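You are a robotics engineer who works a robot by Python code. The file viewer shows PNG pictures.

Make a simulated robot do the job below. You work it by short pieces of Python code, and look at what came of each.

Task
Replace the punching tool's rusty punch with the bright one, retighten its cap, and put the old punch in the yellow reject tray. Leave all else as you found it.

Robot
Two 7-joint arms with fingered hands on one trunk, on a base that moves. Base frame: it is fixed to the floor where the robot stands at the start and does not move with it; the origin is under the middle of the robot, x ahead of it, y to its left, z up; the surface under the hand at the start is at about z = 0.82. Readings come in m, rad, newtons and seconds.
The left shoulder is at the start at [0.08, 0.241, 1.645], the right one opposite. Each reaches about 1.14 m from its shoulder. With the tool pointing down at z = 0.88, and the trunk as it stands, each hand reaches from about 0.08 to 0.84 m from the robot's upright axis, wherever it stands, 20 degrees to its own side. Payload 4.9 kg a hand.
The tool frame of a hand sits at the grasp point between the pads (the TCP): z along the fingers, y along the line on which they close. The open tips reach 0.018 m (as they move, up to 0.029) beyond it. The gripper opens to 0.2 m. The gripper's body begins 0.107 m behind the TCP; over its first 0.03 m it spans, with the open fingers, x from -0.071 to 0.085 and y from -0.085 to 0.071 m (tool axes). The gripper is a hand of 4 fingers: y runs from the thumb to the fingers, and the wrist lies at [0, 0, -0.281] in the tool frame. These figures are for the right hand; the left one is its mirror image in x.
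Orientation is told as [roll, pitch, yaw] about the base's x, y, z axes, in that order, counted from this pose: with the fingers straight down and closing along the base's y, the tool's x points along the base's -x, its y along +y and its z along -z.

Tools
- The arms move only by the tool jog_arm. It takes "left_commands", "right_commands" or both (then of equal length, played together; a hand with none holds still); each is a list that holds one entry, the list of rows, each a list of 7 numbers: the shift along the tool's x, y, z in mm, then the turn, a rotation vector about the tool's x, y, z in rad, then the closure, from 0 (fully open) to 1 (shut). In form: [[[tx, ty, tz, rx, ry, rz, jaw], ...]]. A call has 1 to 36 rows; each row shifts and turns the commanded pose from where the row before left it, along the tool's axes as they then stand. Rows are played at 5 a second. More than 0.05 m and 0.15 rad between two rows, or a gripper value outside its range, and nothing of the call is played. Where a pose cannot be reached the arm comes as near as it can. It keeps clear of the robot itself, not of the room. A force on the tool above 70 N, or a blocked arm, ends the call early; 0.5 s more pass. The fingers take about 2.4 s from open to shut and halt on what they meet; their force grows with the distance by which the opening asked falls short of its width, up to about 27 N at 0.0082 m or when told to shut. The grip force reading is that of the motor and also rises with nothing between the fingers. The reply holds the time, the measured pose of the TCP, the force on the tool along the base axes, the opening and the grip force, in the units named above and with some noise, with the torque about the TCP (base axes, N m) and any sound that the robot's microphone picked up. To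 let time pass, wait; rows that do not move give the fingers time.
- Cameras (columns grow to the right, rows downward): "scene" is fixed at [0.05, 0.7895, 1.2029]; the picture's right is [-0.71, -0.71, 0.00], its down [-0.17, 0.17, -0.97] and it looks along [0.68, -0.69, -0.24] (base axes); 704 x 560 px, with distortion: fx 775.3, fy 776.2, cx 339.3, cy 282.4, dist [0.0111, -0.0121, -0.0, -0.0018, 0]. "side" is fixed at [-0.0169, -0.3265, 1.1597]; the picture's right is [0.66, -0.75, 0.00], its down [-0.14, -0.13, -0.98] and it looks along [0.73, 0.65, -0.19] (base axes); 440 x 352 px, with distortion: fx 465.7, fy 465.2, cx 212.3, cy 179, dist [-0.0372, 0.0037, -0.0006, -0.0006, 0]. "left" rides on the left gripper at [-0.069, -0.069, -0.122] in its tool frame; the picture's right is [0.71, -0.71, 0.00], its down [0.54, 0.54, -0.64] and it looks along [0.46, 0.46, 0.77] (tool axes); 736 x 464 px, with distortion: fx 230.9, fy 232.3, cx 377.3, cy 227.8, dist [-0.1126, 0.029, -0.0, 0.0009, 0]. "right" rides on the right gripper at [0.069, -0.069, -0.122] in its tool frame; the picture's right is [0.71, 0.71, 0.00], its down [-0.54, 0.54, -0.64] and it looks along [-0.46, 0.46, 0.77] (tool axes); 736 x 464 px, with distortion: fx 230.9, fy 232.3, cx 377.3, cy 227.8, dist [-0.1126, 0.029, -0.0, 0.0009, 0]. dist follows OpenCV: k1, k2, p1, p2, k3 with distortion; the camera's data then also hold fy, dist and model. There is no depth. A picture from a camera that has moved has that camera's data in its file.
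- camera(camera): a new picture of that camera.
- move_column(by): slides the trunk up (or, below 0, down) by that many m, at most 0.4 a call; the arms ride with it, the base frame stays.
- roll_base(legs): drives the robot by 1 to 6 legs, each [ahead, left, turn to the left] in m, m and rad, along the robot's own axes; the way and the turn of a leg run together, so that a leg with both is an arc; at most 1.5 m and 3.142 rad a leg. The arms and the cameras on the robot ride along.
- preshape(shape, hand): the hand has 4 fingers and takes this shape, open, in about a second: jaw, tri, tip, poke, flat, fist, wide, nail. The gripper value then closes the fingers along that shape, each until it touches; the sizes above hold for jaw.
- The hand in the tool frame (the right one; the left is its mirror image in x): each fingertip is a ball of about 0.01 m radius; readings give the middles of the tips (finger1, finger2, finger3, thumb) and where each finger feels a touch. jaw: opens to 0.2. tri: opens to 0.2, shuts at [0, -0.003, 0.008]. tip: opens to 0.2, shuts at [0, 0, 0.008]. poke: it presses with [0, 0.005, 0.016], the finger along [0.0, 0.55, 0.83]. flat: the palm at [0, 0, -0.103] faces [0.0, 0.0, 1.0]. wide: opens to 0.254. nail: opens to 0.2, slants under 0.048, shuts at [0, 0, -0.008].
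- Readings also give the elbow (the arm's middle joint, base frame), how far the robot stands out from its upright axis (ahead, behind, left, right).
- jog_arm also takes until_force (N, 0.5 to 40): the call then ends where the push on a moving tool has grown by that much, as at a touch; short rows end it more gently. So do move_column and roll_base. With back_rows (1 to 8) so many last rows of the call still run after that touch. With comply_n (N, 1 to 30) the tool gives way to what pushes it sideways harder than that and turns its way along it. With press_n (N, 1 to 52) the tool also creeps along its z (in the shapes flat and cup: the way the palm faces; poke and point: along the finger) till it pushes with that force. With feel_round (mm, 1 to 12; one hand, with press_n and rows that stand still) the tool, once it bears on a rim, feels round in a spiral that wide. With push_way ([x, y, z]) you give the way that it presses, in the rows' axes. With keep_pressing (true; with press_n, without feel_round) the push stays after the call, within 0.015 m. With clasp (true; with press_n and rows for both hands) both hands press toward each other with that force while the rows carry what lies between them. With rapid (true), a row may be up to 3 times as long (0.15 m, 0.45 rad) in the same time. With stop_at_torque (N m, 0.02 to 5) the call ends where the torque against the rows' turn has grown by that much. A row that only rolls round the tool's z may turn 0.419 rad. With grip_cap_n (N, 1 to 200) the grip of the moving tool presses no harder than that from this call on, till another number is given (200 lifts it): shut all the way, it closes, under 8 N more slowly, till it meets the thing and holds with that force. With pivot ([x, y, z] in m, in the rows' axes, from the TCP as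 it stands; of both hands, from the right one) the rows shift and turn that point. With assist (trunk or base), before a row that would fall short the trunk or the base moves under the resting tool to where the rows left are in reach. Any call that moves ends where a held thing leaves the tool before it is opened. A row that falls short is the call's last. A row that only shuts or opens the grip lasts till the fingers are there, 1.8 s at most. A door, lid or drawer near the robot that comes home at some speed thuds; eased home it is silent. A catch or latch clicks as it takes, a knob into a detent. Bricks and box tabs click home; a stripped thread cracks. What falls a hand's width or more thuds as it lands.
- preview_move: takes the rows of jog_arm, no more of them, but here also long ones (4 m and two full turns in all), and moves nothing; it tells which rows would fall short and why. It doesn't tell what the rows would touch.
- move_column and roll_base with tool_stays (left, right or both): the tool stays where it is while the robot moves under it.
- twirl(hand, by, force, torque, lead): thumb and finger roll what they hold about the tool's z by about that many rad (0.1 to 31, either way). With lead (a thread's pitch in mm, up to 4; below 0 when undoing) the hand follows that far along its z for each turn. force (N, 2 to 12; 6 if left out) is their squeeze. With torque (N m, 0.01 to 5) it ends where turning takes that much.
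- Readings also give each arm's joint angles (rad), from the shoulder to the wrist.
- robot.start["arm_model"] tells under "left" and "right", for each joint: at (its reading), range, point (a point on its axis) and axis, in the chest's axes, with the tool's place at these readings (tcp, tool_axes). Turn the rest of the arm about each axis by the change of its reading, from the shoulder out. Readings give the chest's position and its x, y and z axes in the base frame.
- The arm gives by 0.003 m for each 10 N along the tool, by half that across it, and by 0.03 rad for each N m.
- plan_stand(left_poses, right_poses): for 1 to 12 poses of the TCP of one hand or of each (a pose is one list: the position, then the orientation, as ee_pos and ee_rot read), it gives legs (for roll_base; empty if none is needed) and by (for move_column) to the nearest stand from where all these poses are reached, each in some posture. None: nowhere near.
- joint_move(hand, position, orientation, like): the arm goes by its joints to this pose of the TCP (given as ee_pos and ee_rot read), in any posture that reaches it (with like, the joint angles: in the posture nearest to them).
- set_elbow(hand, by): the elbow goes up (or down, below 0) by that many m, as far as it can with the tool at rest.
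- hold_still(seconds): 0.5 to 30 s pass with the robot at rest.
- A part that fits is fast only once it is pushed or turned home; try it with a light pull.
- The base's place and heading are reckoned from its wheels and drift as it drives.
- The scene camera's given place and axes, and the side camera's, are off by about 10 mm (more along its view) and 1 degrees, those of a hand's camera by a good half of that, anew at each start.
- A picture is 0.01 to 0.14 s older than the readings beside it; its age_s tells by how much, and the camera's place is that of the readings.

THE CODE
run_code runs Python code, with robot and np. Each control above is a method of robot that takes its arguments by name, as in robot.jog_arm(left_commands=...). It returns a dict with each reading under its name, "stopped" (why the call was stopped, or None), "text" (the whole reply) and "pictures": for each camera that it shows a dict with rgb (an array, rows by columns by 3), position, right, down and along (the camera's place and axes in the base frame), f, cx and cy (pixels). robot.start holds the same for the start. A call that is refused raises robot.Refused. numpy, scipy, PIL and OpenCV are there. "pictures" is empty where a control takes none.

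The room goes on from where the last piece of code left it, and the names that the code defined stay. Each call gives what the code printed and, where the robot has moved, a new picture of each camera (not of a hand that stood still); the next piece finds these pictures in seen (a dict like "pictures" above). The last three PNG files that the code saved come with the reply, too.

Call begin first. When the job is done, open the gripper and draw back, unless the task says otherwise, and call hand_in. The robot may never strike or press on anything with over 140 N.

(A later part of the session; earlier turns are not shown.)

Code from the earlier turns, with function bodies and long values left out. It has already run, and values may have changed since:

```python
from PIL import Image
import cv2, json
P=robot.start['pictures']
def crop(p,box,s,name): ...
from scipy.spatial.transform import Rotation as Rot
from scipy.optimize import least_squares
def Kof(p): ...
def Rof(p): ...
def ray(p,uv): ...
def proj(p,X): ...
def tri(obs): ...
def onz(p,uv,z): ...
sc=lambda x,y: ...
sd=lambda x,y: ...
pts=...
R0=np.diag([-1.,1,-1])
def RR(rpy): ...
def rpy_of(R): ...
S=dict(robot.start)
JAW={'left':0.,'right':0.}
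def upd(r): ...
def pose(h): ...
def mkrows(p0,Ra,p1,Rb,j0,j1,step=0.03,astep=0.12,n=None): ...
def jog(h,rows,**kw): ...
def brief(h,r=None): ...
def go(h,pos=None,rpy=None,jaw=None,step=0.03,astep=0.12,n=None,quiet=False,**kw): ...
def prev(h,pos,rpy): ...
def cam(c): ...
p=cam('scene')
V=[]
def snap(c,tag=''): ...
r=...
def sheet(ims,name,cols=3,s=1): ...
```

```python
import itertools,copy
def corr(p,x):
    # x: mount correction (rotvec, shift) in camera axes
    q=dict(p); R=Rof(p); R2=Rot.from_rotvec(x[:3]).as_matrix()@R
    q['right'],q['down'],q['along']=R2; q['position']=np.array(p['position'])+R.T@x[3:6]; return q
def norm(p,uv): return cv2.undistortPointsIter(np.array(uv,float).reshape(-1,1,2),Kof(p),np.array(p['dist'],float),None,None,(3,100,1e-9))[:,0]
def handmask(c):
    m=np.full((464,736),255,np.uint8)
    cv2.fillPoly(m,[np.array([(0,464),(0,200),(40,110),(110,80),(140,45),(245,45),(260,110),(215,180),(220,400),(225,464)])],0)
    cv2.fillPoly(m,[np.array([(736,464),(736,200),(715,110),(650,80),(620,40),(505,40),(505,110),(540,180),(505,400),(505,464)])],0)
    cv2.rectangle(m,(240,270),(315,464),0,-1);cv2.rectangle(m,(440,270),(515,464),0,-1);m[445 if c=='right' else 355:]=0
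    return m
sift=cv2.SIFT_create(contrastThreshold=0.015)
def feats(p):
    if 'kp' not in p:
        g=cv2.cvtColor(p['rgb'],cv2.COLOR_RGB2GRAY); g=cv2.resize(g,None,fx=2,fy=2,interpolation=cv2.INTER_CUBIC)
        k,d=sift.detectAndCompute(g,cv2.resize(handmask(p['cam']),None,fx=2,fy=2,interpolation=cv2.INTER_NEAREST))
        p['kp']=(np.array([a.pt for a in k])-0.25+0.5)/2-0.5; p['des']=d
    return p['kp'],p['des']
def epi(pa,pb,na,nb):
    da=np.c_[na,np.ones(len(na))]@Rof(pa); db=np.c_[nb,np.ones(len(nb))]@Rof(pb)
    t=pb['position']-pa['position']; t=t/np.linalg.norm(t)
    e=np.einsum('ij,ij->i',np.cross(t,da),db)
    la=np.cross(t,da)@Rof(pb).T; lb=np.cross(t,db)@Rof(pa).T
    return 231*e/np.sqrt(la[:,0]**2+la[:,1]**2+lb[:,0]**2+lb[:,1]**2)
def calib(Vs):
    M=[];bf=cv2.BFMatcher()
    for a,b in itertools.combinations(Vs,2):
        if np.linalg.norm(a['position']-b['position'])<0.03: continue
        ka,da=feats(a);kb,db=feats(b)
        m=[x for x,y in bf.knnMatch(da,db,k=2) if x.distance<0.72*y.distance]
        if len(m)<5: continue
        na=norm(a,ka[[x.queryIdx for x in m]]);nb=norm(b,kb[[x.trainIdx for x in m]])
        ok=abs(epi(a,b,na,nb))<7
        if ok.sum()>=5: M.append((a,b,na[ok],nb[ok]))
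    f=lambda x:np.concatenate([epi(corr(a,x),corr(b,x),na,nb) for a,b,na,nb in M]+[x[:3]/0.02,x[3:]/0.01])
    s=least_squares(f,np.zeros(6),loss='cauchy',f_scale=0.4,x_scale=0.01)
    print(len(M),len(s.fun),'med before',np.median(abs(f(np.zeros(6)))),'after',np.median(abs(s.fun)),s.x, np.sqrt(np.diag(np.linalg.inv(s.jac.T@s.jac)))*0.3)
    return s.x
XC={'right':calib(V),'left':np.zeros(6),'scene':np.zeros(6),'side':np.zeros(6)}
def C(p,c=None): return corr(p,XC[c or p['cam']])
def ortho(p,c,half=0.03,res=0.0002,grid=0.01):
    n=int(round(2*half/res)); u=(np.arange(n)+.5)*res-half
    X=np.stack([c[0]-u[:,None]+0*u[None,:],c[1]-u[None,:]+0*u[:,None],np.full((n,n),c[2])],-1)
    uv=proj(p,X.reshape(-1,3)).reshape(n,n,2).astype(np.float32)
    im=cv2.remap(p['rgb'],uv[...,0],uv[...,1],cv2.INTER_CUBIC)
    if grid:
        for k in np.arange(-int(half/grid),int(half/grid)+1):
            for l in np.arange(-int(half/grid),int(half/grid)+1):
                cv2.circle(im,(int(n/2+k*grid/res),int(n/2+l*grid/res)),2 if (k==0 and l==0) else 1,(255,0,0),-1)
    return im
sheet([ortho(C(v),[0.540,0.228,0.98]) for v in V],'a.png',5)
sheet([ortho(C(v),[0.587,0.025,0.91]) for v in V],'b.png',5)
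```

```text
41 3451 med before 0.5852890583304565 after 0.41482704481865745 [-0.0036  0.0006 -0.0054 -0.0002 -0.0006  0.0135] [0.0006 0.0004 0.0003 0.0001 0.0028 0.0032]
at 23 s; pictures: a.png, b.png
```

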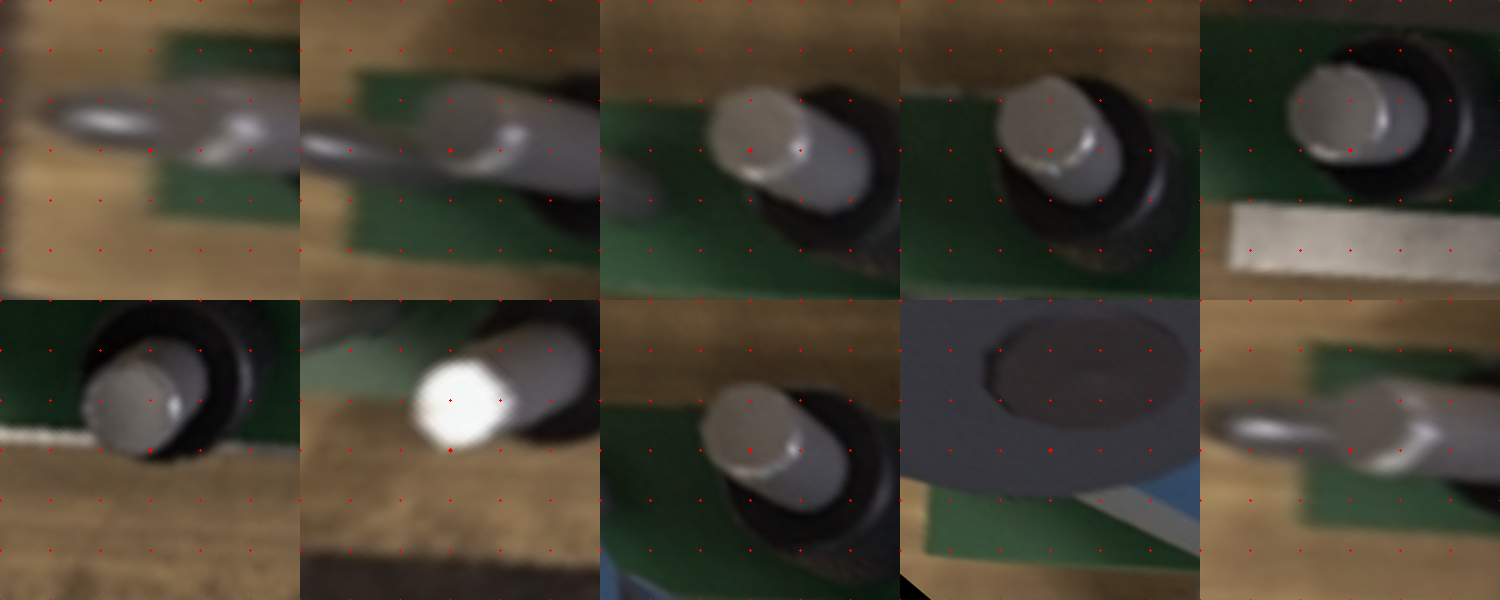

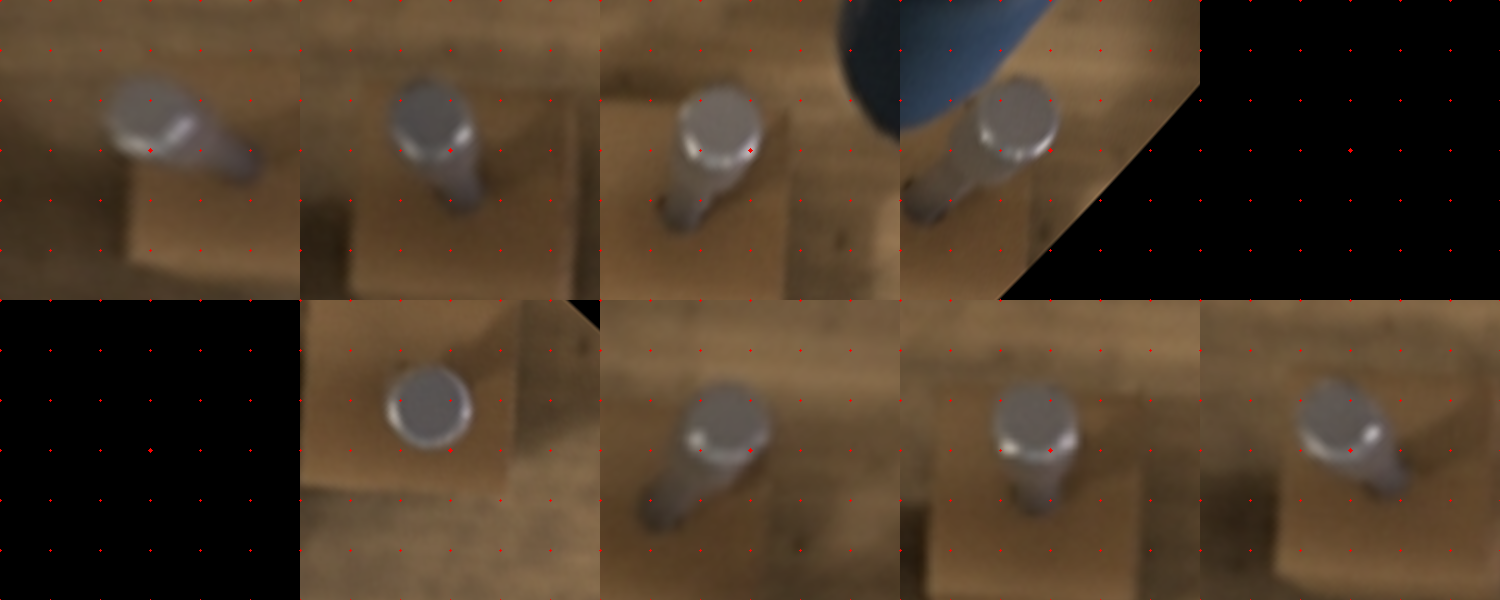

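```python
for pos,rpy in [([0.585,0.06,1.08],[0,-0.45,0]),([0.585,0.06,1.08],[0,-0.45,0.9]),([0.56,0.06,1.08],[0.4,-0.1,0.3]),([0.56,0.08,1.09],[-0.3,-0.2,0]),([0.60,0.05,1.06],[0,0,0])]:
    r=go('right',pos,rpy); print(S['right_joint angles'])
    if r['stopped']: break
    robot.hold_still(seconds=0.8); snap('right')
XC['right']=calib(V)
sheet([ortho(C(v),[0.545,0.227,0.975]) for v in V],'a.png',5)
sheet([ortho(C(v),[0.593,0.029,0.908]) for v in V],'b.png',5)
```

```text
right t 24.5 pos [0.5861 0.0592 1.079 ] rot [-0.002 -0.446  0.   ] F [-0.6, 0.0, -0.7] M [0.01, -0.01, 0.0] w 0.1999 gf 0.0 stop None
[-0.281, 0.119, -0.419, 1.88, -0.239, -1.635, -0.922]
right t 27.2 pos [0.5853 0.0612 1.0801] rot [-0.006 -0.454  0.907] F [0.7, 0.5, 0.0] M [0.0, -0.01, 0.0] w 0.1999 gf 0.0 stop None
[-0.126, 0.086, -0.342, 1.913, 0.211, -1.571, -1.962]
right t 29.6 pos [0.5588 0.0586 1.0805] rot [ 0.402 -0.098  0.294] F [-0.2, 1.1, -0.5] M [-0.02, 0.02, 0.01] w 0.1999 gf 0.0 stop None
[-0.145, 0.188, -0.253, 1.799, 0.45, -1.806, -1.342]
right t 32.8 pos [0.5607 0.0808 1.0904] rot [-0.298 -0.197  0.008] F [0.3, -0.9, 0.2] M [0.0, 0.0, 0.0] w 0.1999 gf 0.1 stop None
[-0.665, 0.337, -0.119, 1.628, -0.342, -2.009, -0.911]
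right t 34.6 pos [0.6002 0.0507 1.0606] rot [-0.003 -0.002 -0.005] F [0.8, 0.4, 0.9] M [-0.02, 0.02, 0.0] w 0.1999 gf 0.0 stop None
[-0.538, 0.34, 0.035, 1.59, -0.014, -1.925, -1.065]
96 10319 med before 0.6734600542630458 after 0.3245435534060192 [-0.0017  0.0021 -0.0043  0.0007 -0.0013  0.0133] [0.0002 0.0002 0.0001 0.0001 0.0001 0.0001]
at 35 s; pictures: scene, right, side, a.png, b.png
```

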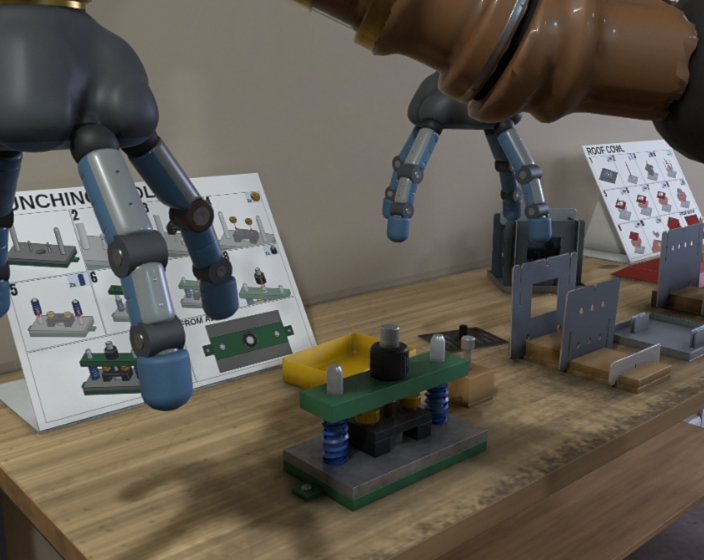

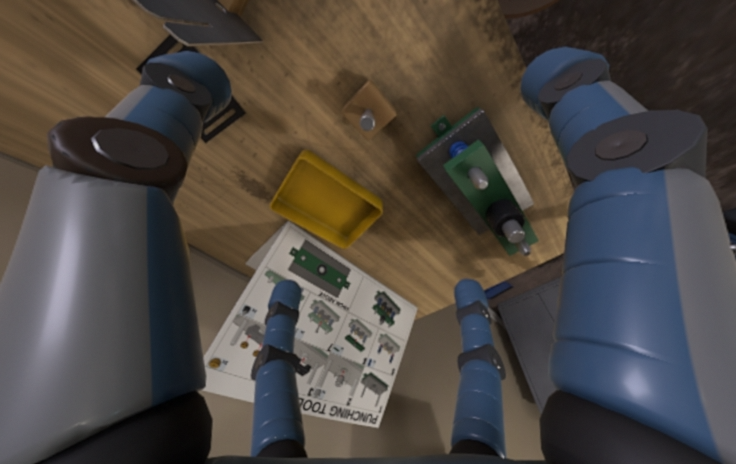

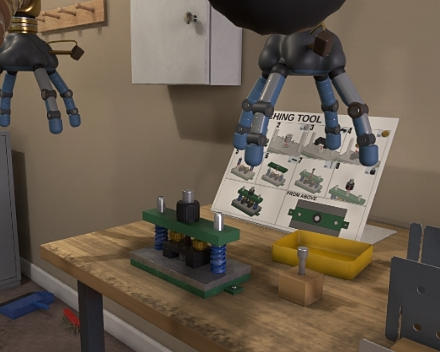

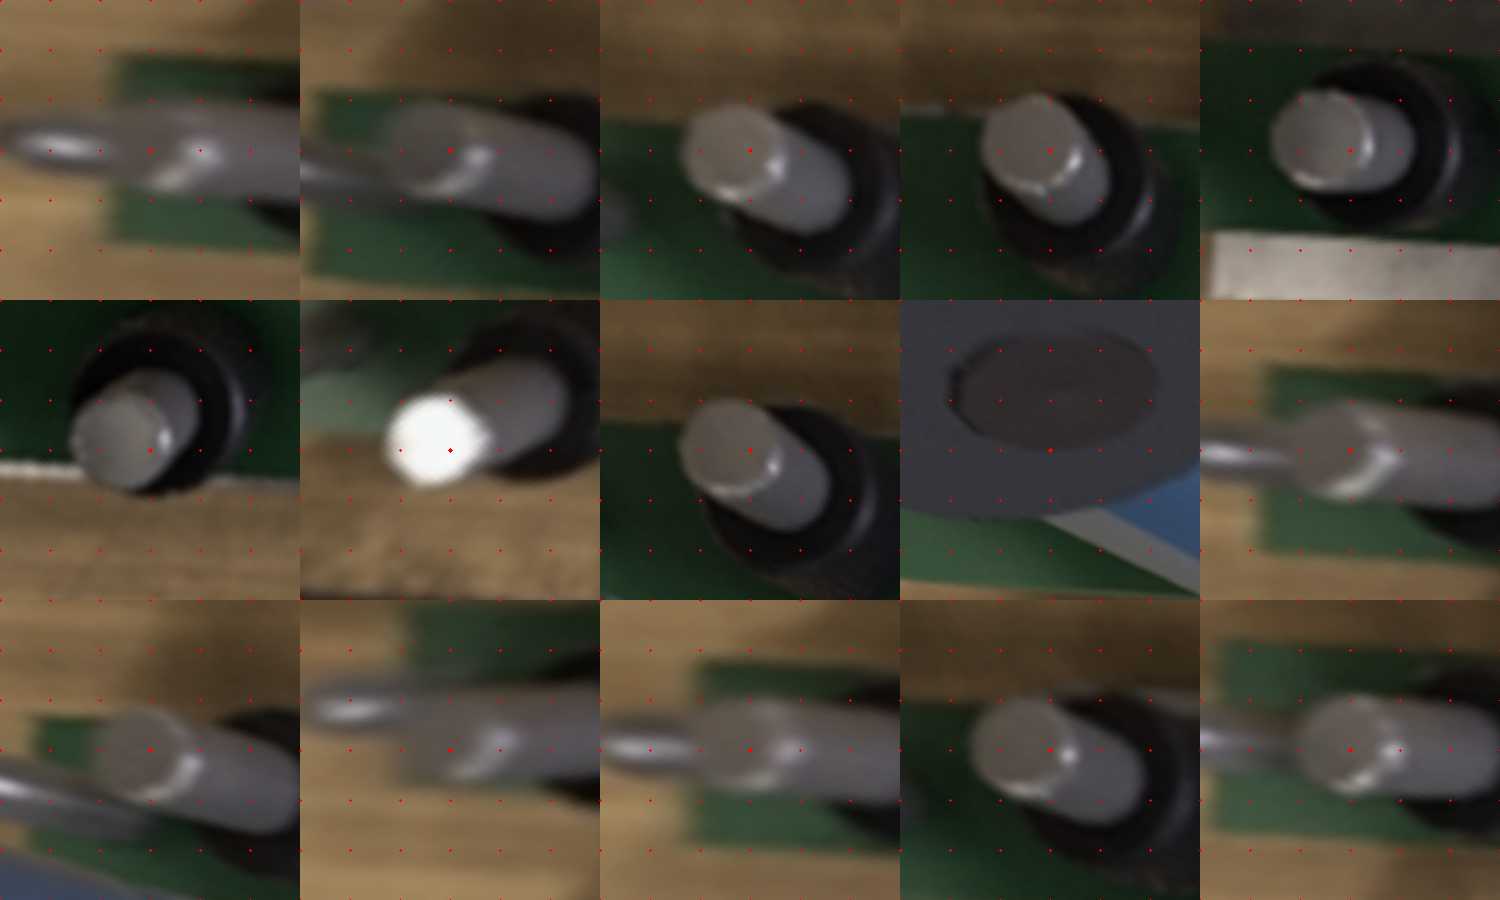

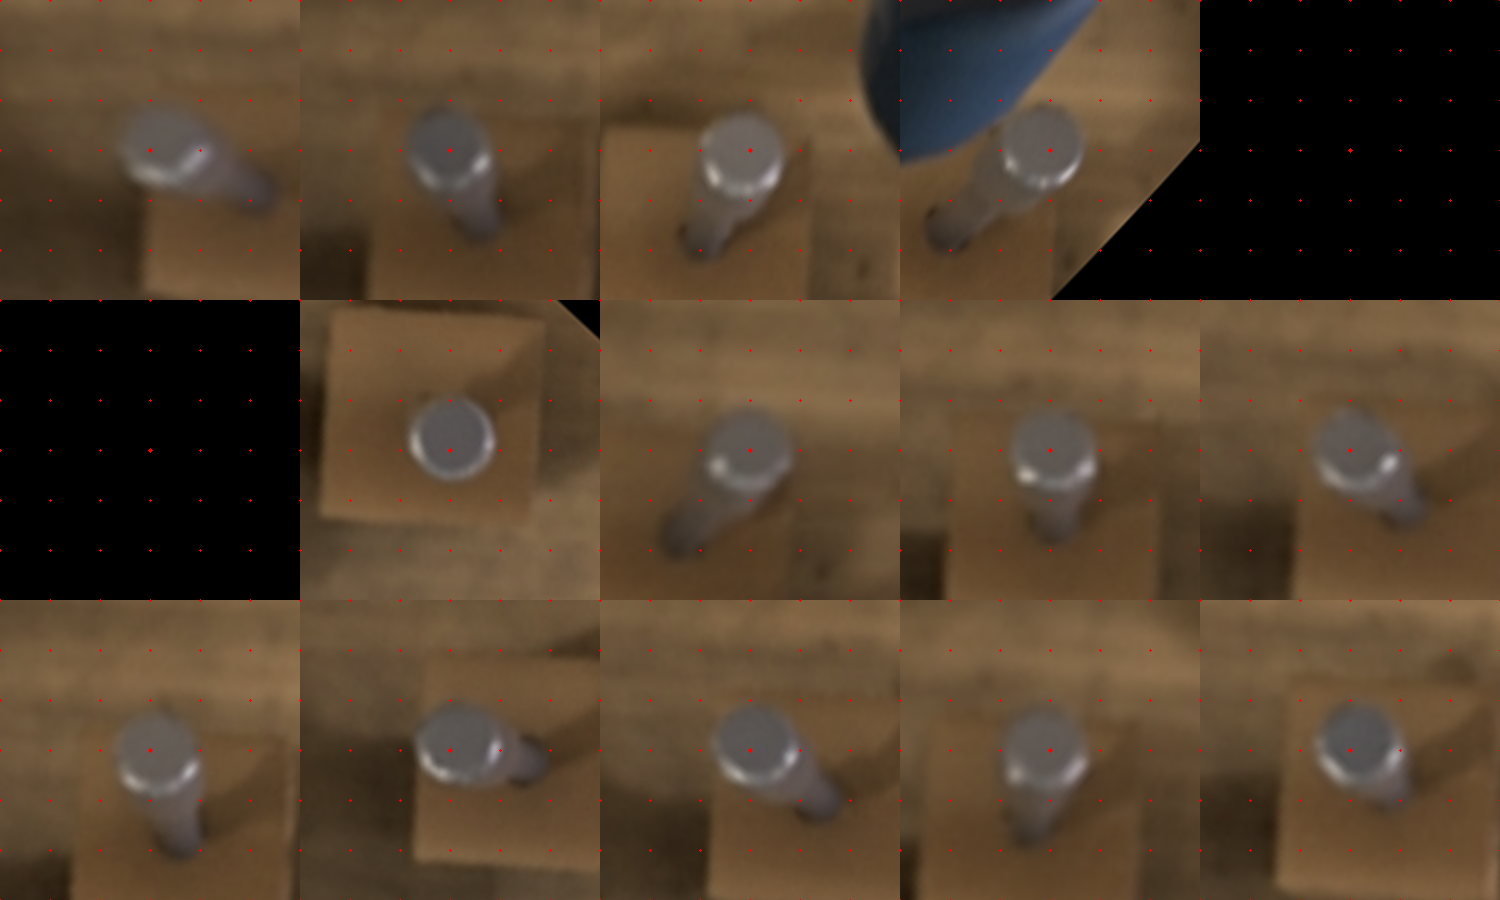

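```python
def o2uv(p,c,px,half=0.03,res=0.0002):
    X=[c[0]-((px[1]+.5)*res-half),c[1]-((px[0]+.5)*res-half),c[2]]; return tuple(proj(p,X))
def otri(Vs,c,d,**k): return tri([(C(Vs[i]),o2uv(C(Vs[i]),c,px,**k)) for i,px in d.items()])
CAP,e=otri(V,[0.545,0.227,0.975],{2:(133,150),3:(130,141),4:(121,139),5:(119,141),6:(133,140),7:(128,146),10:(140,152),13:(122,146),14:(147,144),9:(138,148),1:(133,150)});print(CAP,e)
NEW,e=otri(V,[0.593,0.029,0.908],{0:(163,143),1:(146,146),2:(142,154),3:(143,146),6:(152,138),7:(150,148),8:(153,148),9:(154,147),10:(158,153),11:(160,144),12:(156,146),13:(145,147),14:(159,143)});print(NEW,e)
sheet([ortho(C(V[i]),[0.546,0.230,0.922],half=0.12,res=0.0005,grid=0.02) for i in (1,2,3,4,5,6)],'a.png',3)
sheet([ortho(C(V[i]),[0.75,0.075,0.857],half=0.12,res=0.0005,grid=0.02) for i in (0,2,7,8,10,14)],'b.png',3)
```

```text
[0.5462 0.233  0.9725] [0.0006, 0.0018, 0.0013, 0.001, 0.0005, 0.0005, 0.0008, 0.0012, 0.0015, 0.0006, 0.0009]
[0.5948 0.0286 0.9043] [0.0007, 0.0017, 0.0013, 0.0006, 0.0005, 0.001, 0.0003, 0.0005, 0.0011, 0.0005, 0.0004, 0.001, 0.001]
at 35 s; pictures: a.png, b.png
```

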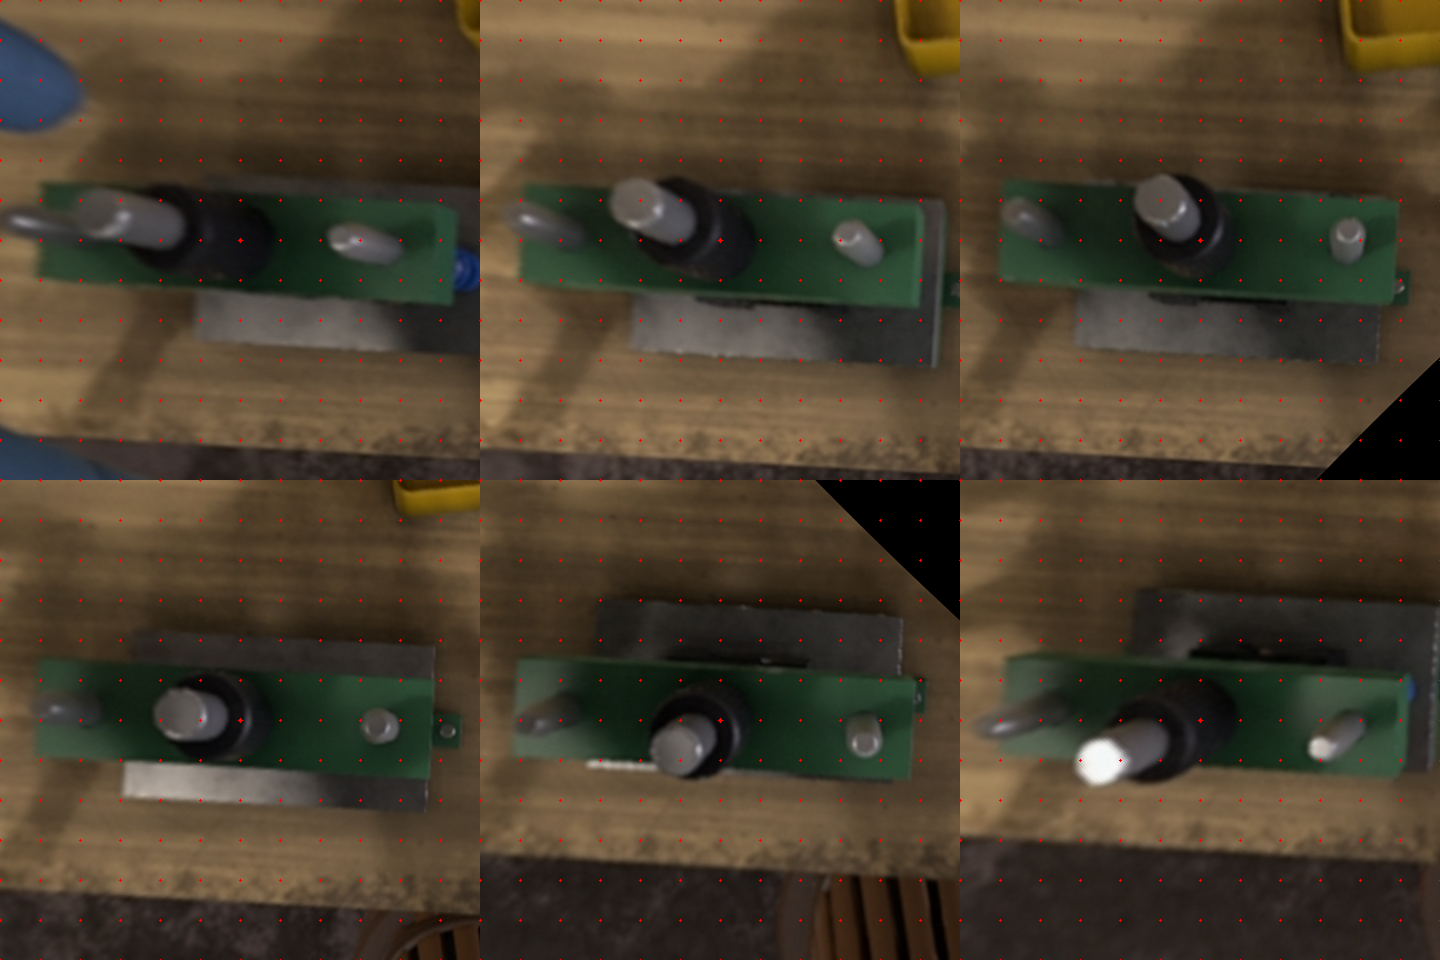

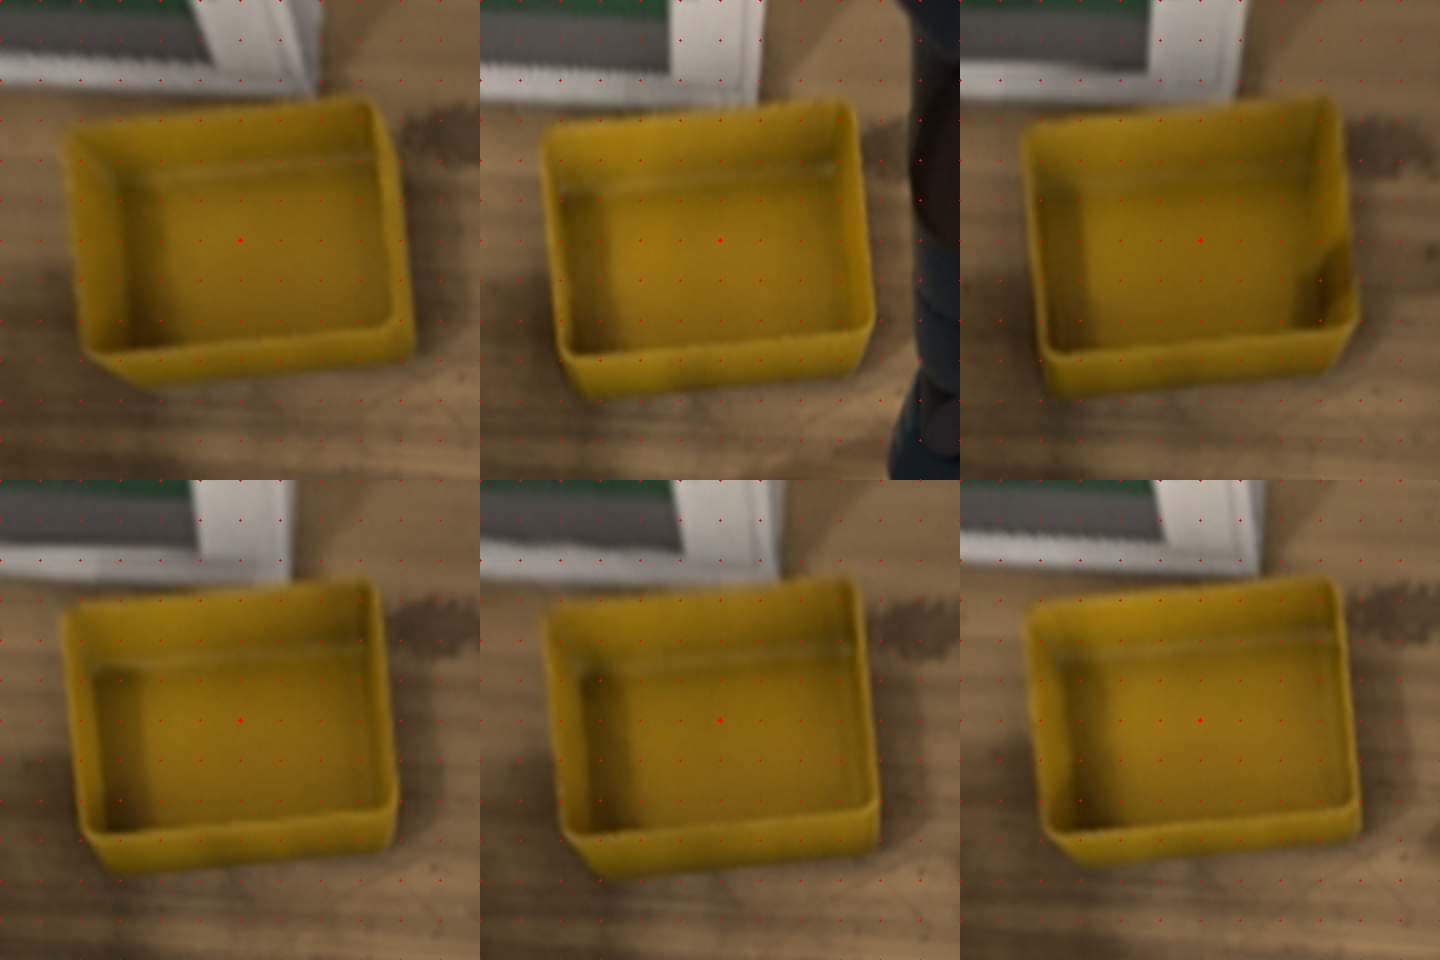

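```python
k=dict(half=0.12,res=0.0005); c=[0.546,0.230,0.922]
W={}
W['plateBL']=otri(V,c,{1:(41,183),2:(45,186),3:(44,181),4:(37,178),5:(36,178)},**k)
W['plateFL']=otri(V,c,{1:(38,277),2:(41,283),3:(40,279),4:(34,276),5:(33,275),6:(40,273)},**k)
W['plateFR']=otri(V,c,{1:(428,303),2:(433,305),3:(434,303),4:(430,299),5:(429,299),6:(434,297)},**k)
W['plateBR']=otri(V,c,{1:(435,207),2:(437,207),3:(438,200),4:(434,199),5:(434,199),6:(439,194)},**k)
W['baseFLtop']=otri(V,c,{1:(194,339),2:(151,350),3:(114,347),4:(123,315),5:(107,288)},**k)
W['baseFRtop']=otri(V,c,{2:(455,366),3:(417,362),4:(426,330),5:(413,301)},**k)
for a,b in W.items(): print(a,*b)
W={a:b[0] for a,b in W.items()}; W['cap']=CAP; W['new']=NEW
obs={'scene':{'cap':sc(585,166),'new':sc(937,213),'plateBL':sc(181,461),'plateFL':sc(328,524),'plateFR':sc(939,319),'plateBR':sc(796,270),'baseFLtop':sc(420,891),'baseFRtop':sc(1024,634)},
'side':{'cap':sd(313,361),'new':sd(772,593),'plateFL':sd(131,446),'plateFR':sd(434,546),'plateBR':sd(519,518),'baseFLtop':sd(82,612),'baseFRtop':sd(380,742)}}
del obs['scene']['plateBR']
for c_ in obs:
    f=lambda x:np.concatenate([(proj(corr(P[c_],x),W[a])-np.array(uv))/1.0 for a,uv in obs[c_].items()]+[x[:3]/0.017,x[3:]/[0.01,0.01,0.02]])
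    s=least_squares(f,np.zeros(6),x_scale=0.01); XC[c_]=s.x; print(c_,s.x,s.fun.round(1))
SC=corr(P['scene'],XC['scene']);SD=corr(P['side'],XC['side'])
for k_,(a,b) in pts.items(): print(k_,*tri([(SC,a),(SD,b)]))
def vview(p,c,hw=0.05,z0=0.82,z1=1.02,res=0.00025,grid=0.01,marks=True):
    # rectify onto the vertical plane through c facing the camera
    d=np.array(c[:2])-p['position'][:2]; d/=np.linalg.norm(d); rt=np.array([d[1],-d[0],0])
    nu=int(round(2*hw/res)); nv=int(round((z1-z0)/res))
    u=(np.arange(nu)+.5)*res-hw; z=z1-(np.arange(nv)+.5)*res
    X=np.array([c[0],c[1],0])+u[None,:,None]*rt+z[:,None,None]*np.array([0,0,1.])
    uv=proj(p,X.reshape(-1,3)).reshape(nv,nu,2).astype(np.float32)
    im=cv2.remap(p['rgb'],uv[...,0],uv[...,1],cv2.INTER_CUBIC)
    im=(255*(im/255.)**0.7).astype(np.uint8)
    if marks:
      for zz in np.arange(np.ceil(z0/grid-1e-6),z1/grid)*grid:
        y=int((z1-zz)/res); cv2.putText(im,'%.2f'%zz,(0,y+4),0,0.4,(255,255,0),1)
        for kx in range(-int(hw/grid)+1,int(hw/grid)): cv2.circle(im,(int(nu/2+kx*grid/res),y),2 if kx==0 else 1,(255,0,0),-1)
    return im
sheet([vview(SC,CAP),vview(SD,CAP),vview(SC,NEW),vview(SD,NEW)],'a.png',4)
```

```text
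plateBL [0.5761 0.3326 0.9186] [0.0013, 0.0019, 0.0023, 0.0016, 0.0013]
plateFL [0.5271 0.3352 0.9176] [0.0013, 0.0019, 0.0019, 0.0011, 0.001, 0.0004]
plateFR [0.515  0.1343 0.9199] [0.0024, 0.0015, 0.0019, 0.0011, 0.0008, 0.0014]
plateBR [0.5657 0.1322 0.9182] [0.0033, 0.0019, 0.0024, 0.0011, 0.0, 0.0023]
baseFLtop [0.4969 0.3352 0.8471] [0.0005, 0.0014, 0.0016, 0.0014, 0.0017]
baseFRtop [0.4866 0.1352 0.843 ] [0.0012, 0.0015, 0.0016, 0.0009]
scene [-0.0035  0.0122  0.0069 -0.0025  0.0027 -0.0285] [ 0.4 -0.4 -0.4  0.1 -0.4 -0.1 -0.8  1.6  1.  -1.1  0.7 -1.1 -0.6  1.  -0.2  0.7  0.4 -0.2  0.3 -1.4]
side [0.0097 0.0041 0.0086 0.0014 0.0064 0.0028] [-0.2  0.3 -0.2 -0.2 -0.4  0.7  0.  -0.8 -0.1  0.4  0.2 -1.2  0.7  0.9  0.6  0.2  0.5  0.1  0.6  0.1]
captop [0.5467 0.233  0.9724] [0.0005, 0.0005]
pinL [0.5503 0.3088 0.9479] [0.0, 0.0]
pinR [0.5425 0.1576 0.9469] [0.0003, 0.0003]
newtop [0.5945 0.028  0.9042] [0.0, 0.0]
plateFL [0.5271 0.3341 0.919 ] [0.0002, 0.0002]
plateFR [0.5157 0.1348 0.9184] [0.0001, 0.0001]
baseFL [0.4968 0.3361 0.8229] [0.0002, 0.0002]
baseFR [0.4854 0.1355 0.8235] [0.0003, 0.0003]
blockFRtop [0.5679 0.0056 0.8608] [0.0001, 0.0001]
at 35 s; pictures: a.png
```

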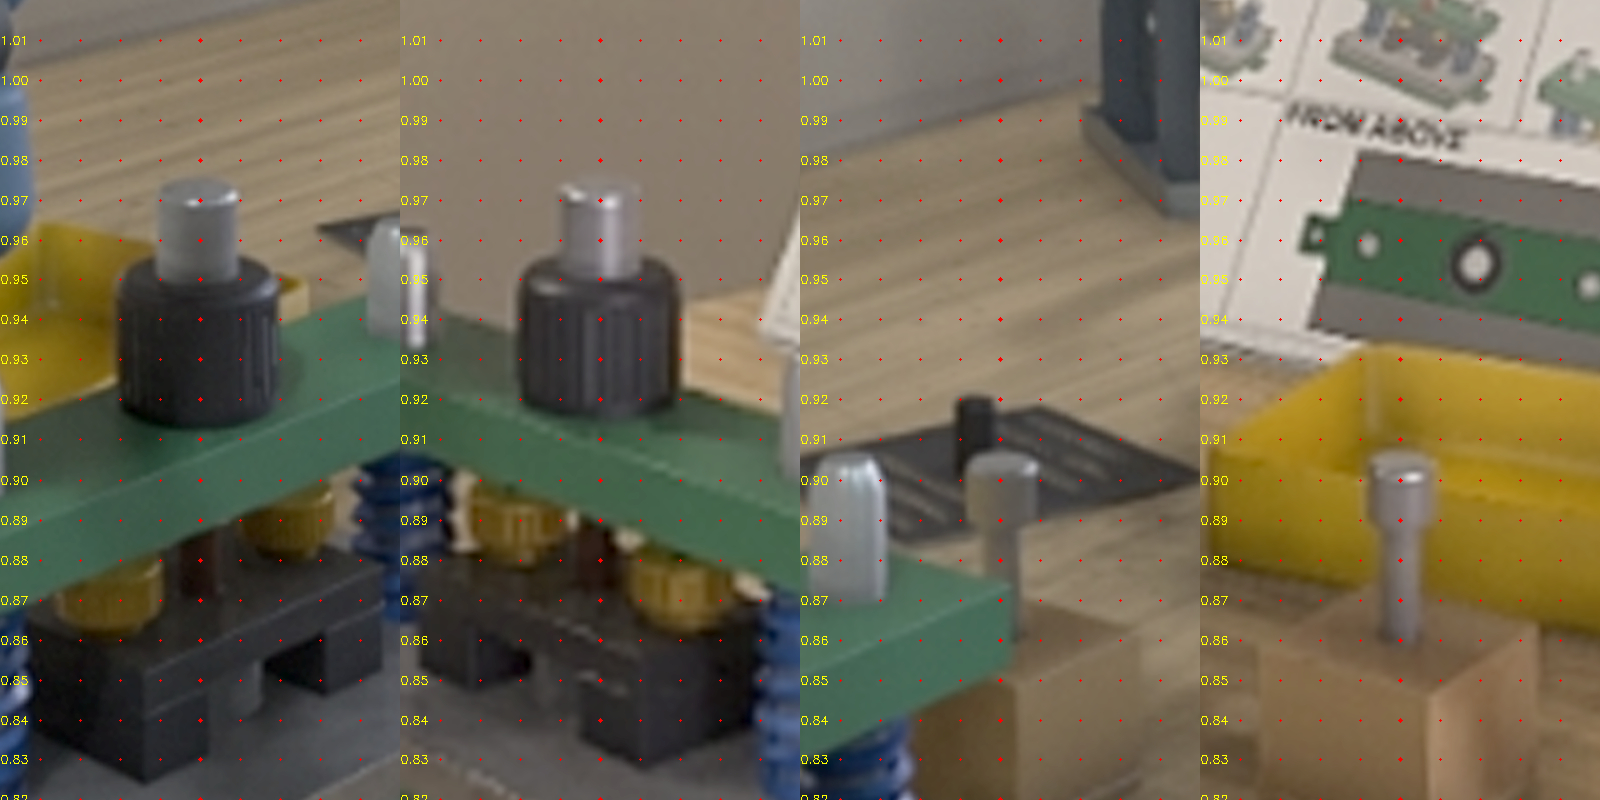

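```python
go('right',[0.55,-0.10,1.08],[0,0,0])
VL=[]
def snapl():
    robot.hold_still(seconds=0.6); p=cam('left'); p['cam']='left'; VL.append(p); return p
for pos,rpy in [([0.55,0.33,1.06],[0,0,0]),([0.546,0.233,1.04],[0,0,0]),([0.546,0.233,1.04],[0,0,-0.8]),([0.56,0.28,1.08],[0,-0.35,-1.2]),([0.56,0.30,1.08],[0.3,-0.1,-1.6]),([0.546,0.233,1.04],[0,0,-1.6]),([0.55,0.32,1.05],[0,0,-2.4]),([0.546,0.233,1.04],[0,0,-2.4])]:
    r=go('left',pos,rpy); print(S['left_joint angles'])
    if r['stopped']: break
    snapl()
print(r['text'])
XC['left']=calib(VL)
sheet([ortho(C(v),CAP) for v in VL],'a.png',4)
```

```text
right t 38.2 pos [ 0.5496 -0.1022  1.0795] rot [ 0.004 -0.002 -0.003] F [-0.6, -0.3, 0.5] M [0.02, 0.01, 0.0] w 0.1999 gf 0.1 stop None
left t 41.0 pos [0.55   0.332  1.0582] rot [ 0.006 -0.003  0.   ] F [-0.5, -0.2, 0.1] M [-0.05, -0.02, 0.03] w 0.1999 gf 0.0 stop None
[-0.112, 0.096, 0.318, 1.918, -0.04, -2.0, 1.349]
left t 42.9 pos [0.5475 0.231  1.0391] rot [-0.002 -0.003  0.003] F [-0.5, -0.1, 0.7] M [0.02, 0.01, 0.01] w 0.1999 gf 0.0 stop None
[-0.232, 0.059, 0.222, 1.911, -0.012, -1.963, 1.583]
left t 45.3 pos [0.5464 0.2343 1.0412] rot [-0.005  0.004 -0.8  ] F [-0.7, -0.8, 0.4] M [0.0, -0.01, 0.0] w 0.1999 gf 0.1 stop None
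[-0.194, 0.059, 0.187, 1.913, -0.012, -1.974, 0.771]
left t 47.4 pos [0.5594 0.28   1.08  ] rot [ 0.004 -0.353 -1.201] F [-0.3, 0.3, -0.6] M [-0.01, 0.0, 0.0] w 0.1999 gf 0.1 stop None
[-0.03, 0.066, 0.326, 1.963, 0.36, -1.967, 0.222]
left t 49.3 pos [0.5596 0.2993 1.0795] rot [ 0.299 -0.101 -1.607] F [-0.6, 0.7, -0.5] M [0.0, -0.01, 0.01] w 0.1999 gf 0.1 stop None
[-0.066, -0.054, 0.272, 2.1, 0.183, -1.77, -0.164]
left t 51.0 pos [0.5457 0.2323 1.0402] rot [ 0.001  0.009 -1.59 ] F [-0.3, -0.9, -0.1] M [0.05, -0.01, -0.01] w 0.1999 gf 0.1 stop None
[-0.175, 0.054, 0.157, 1.916, -0.019, -1.963, -0.009]
left t 53.5 pos [0.5515 0.322  1.0486] rot [ 0.006 -0.001 -2.404] F [-0.4, -0.7, 0.1] M [0.0, -0.01, 0.0] w 0.1999 gf 0.2 stop None
[-0.023, 0.087, 0.206, 1.901, -0.014, -1.983, -1.023]
left t 55.4 pos [0.5458 0.2316 1.0394] rot [-0.004 -0.003 -2.4  ] F [-0.3, 1.2, 0.1] M [-0.02, 0.0, 0.01] w 0.1999 gf 0.0 stop None
[-0.131, 0.058, 0.113, 1.913, -0.007, -1.972, -0.813]
clock: 55.4
left_ee_pos: [0.5458, 0.2316, 1.0394]
left_ee_rot: [-0.004, -0.003, -2.4]
left_contact_force: [-0.3, 1.2, 0.1]
left_moment: [-0.02, 0.0, 0.01]
left_grip_width: 0.1999
left_grip_force: 0.0
left_shape: jaw
left_fingertips: [[-0.1093, -0.0007, 0.008], [-0.0004, 0.11, 0.0078], [0.1103, -0.0003, 0.008], [-0.0007, -0.1097, 0.0081]]
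left_joint angles: [-0.131, 0.058, 0.113, 1.913, -0.007, -1.972, -0.813]
left_elbow: [0.1496, 0.2376, 1.2014]
right_ee_pos: [0.5497, -0.1026, 1.08]
right_ee_rot: [0.002, 0.0, -0.003]
right_contact_force: [0.2, -0.3, 0.6]
right_moment: [-0.02, 0.0, 0.01]
right_grip_width: 0.1999
right_grip_force: 0.1
right_shape: jaw
right_fingertips: [[0.1086, -0.0001, 0.0074], [-0.0002, 0.1088, 0.0077], [-0.1092, -0.0002, 0.008], [0.0, -0.1108, 0.0075]]
right_joint angles: [-1.279, 0.278, 1.157, 1.92, -0.279, -2.014, -1.555]
right_elbow: [0.1576, -0.1183, 1.2203]
left joints allow a turn about the tool's z of: [2.094, -3.84]
trunk travel left (down, up): [-0.662, 0.178]
robot x, y, heading: [0.0, 0.0006, 0.005]
stands out: [0.67, 0.3, 0.33, 0.337]
chest position: [0.0058, 0.0018, 1.6443]
chest axes: [[1.0, 0.0, -0.0031], [0.0, 1.0, -0.0008], [0.0031, 0.0008, 1.0]]
27 4585 med before 0.6498464916160933 after 0.28644147227441275 [-0.0102 -0.0085  0.0066 -0.0029 -0.0015 -0.0029] [0.0004 0.0003 0.0003 0.0001 0.0002 0.0001]
at 56 s; pictures: scene, right, left, side, a.png
```

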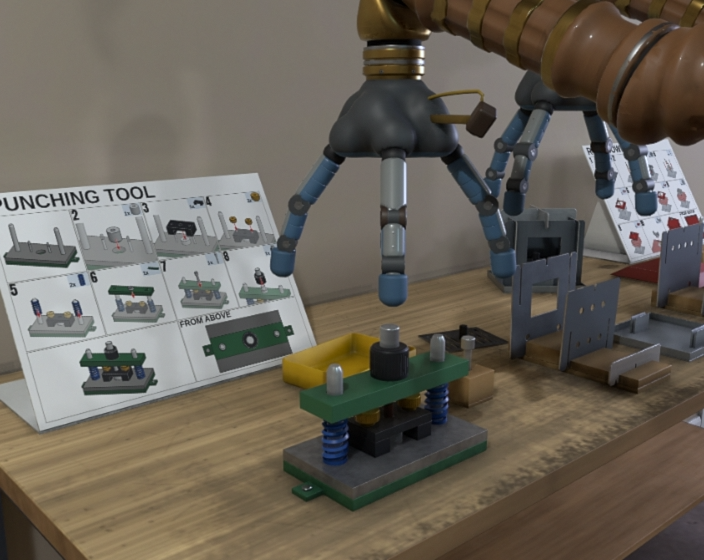

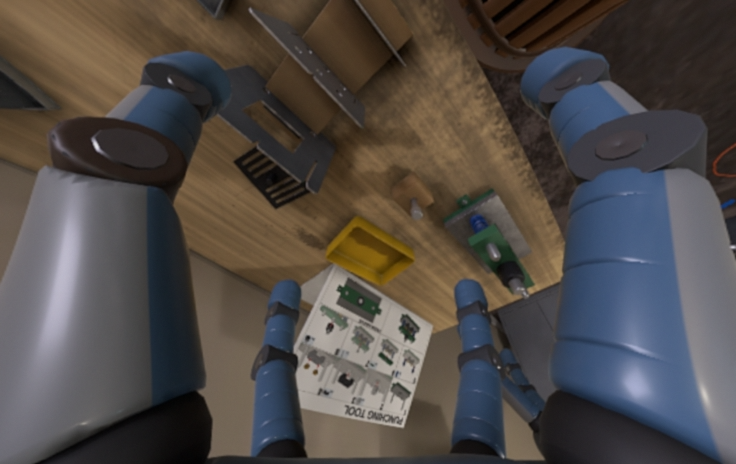

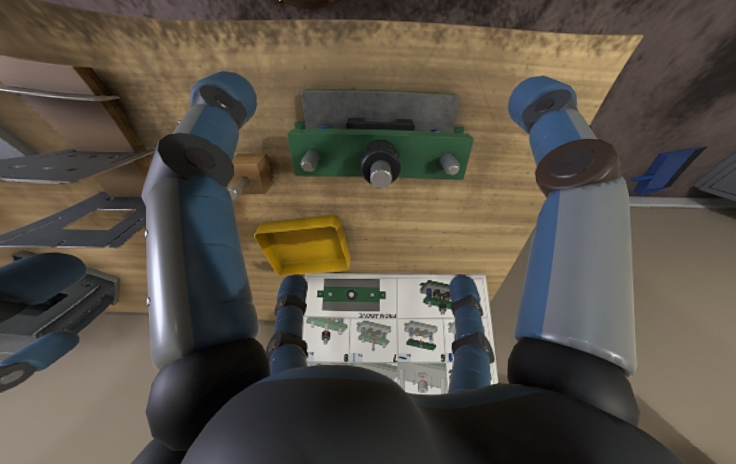

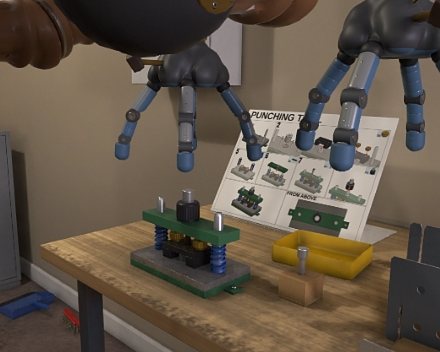

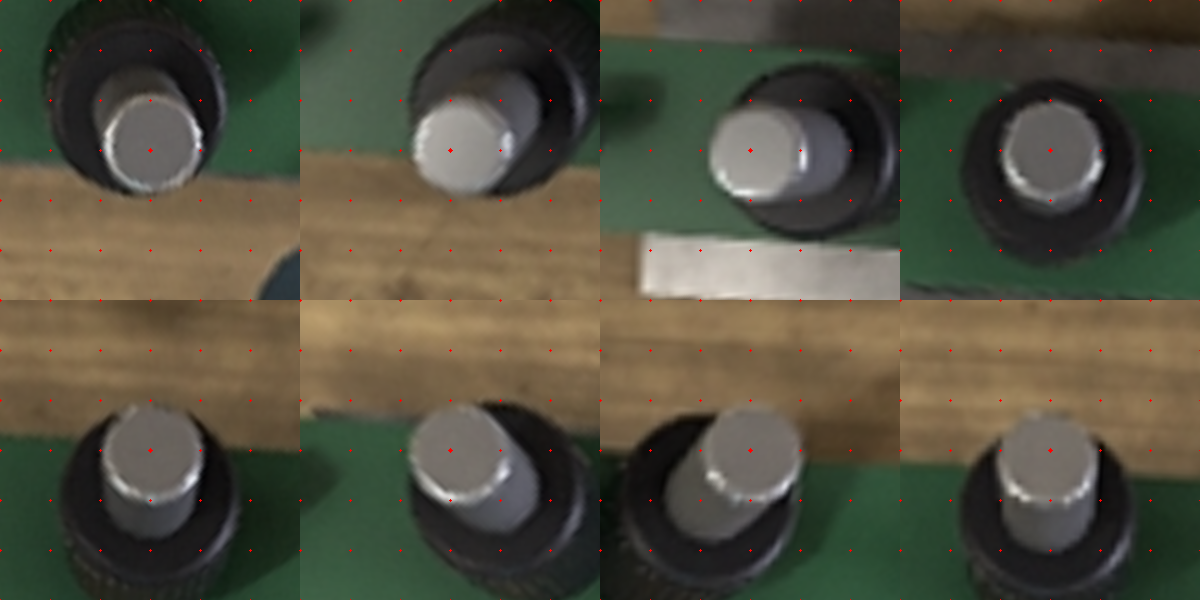

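```python
p=cam('scene'); crop(p,(90,185,310,345),6,'a.png')
CAPXY=np.array([0.546,0.2323])
def jaw(h,j,n=3,**kw):
    r=jog(h,[[0,0,0,0,0,0,float(j)]]*n,**kw); brief(h,r); print(np.array(r[h+'_fingertips']).tolist()); return r
jaw('left',0.65)
go('left',[*CAPXY,0.995],[0,0,-2.4])
r=go('left',[*CAPXY,0.946],[0,0,-2.4],step=0.01,until_force=5)
def look(c,name='b.png',**k):
    a=corr(cam('scene'),XC['scene']);b=corr(cam('side'),XC['side'])
    sheet([vview(a,c,**k),vview(b,c,**k)],name,2); return a,b
_=look(CAP,hw=0.08,z0=0.86,z1=1.04)
```

```text
left t 59.0 pos [0.5459 0.2318 1.0395] rot [-0.004 -0.004 -2.4  ] F [0.2, -0.3, 1.1] M [0.0, 0.04, -0.02] w 0.0693 gf 0.1 stop None
[[-0.0441, 0.0003, 0.007], [-0.0003, 0.044, 0.0083], [0.0439, -0.0004, 0.0073], [0.0005, -0.0447, 0.0084]]
left t 59.9 pos [0.5445 0.2313 0.9956] rot [ 0.002 -0.001 -2.399] F [-0.2, -0.7, 0.5] M [-0.03, 0.0, 0.02] w 0.0693 gf 0.2 stop None
left t 62.2 pos [0.5472 0.2346 0.9466] rot [ 0.002 -0.001 -2.399] F [0.5, 0.1, -1.3] M [-0.05, 0.02, 0.04] w 0.0693 gf 0.1 stop None
at 62 s; pictures: scene, left, side, a.png, b.png
```

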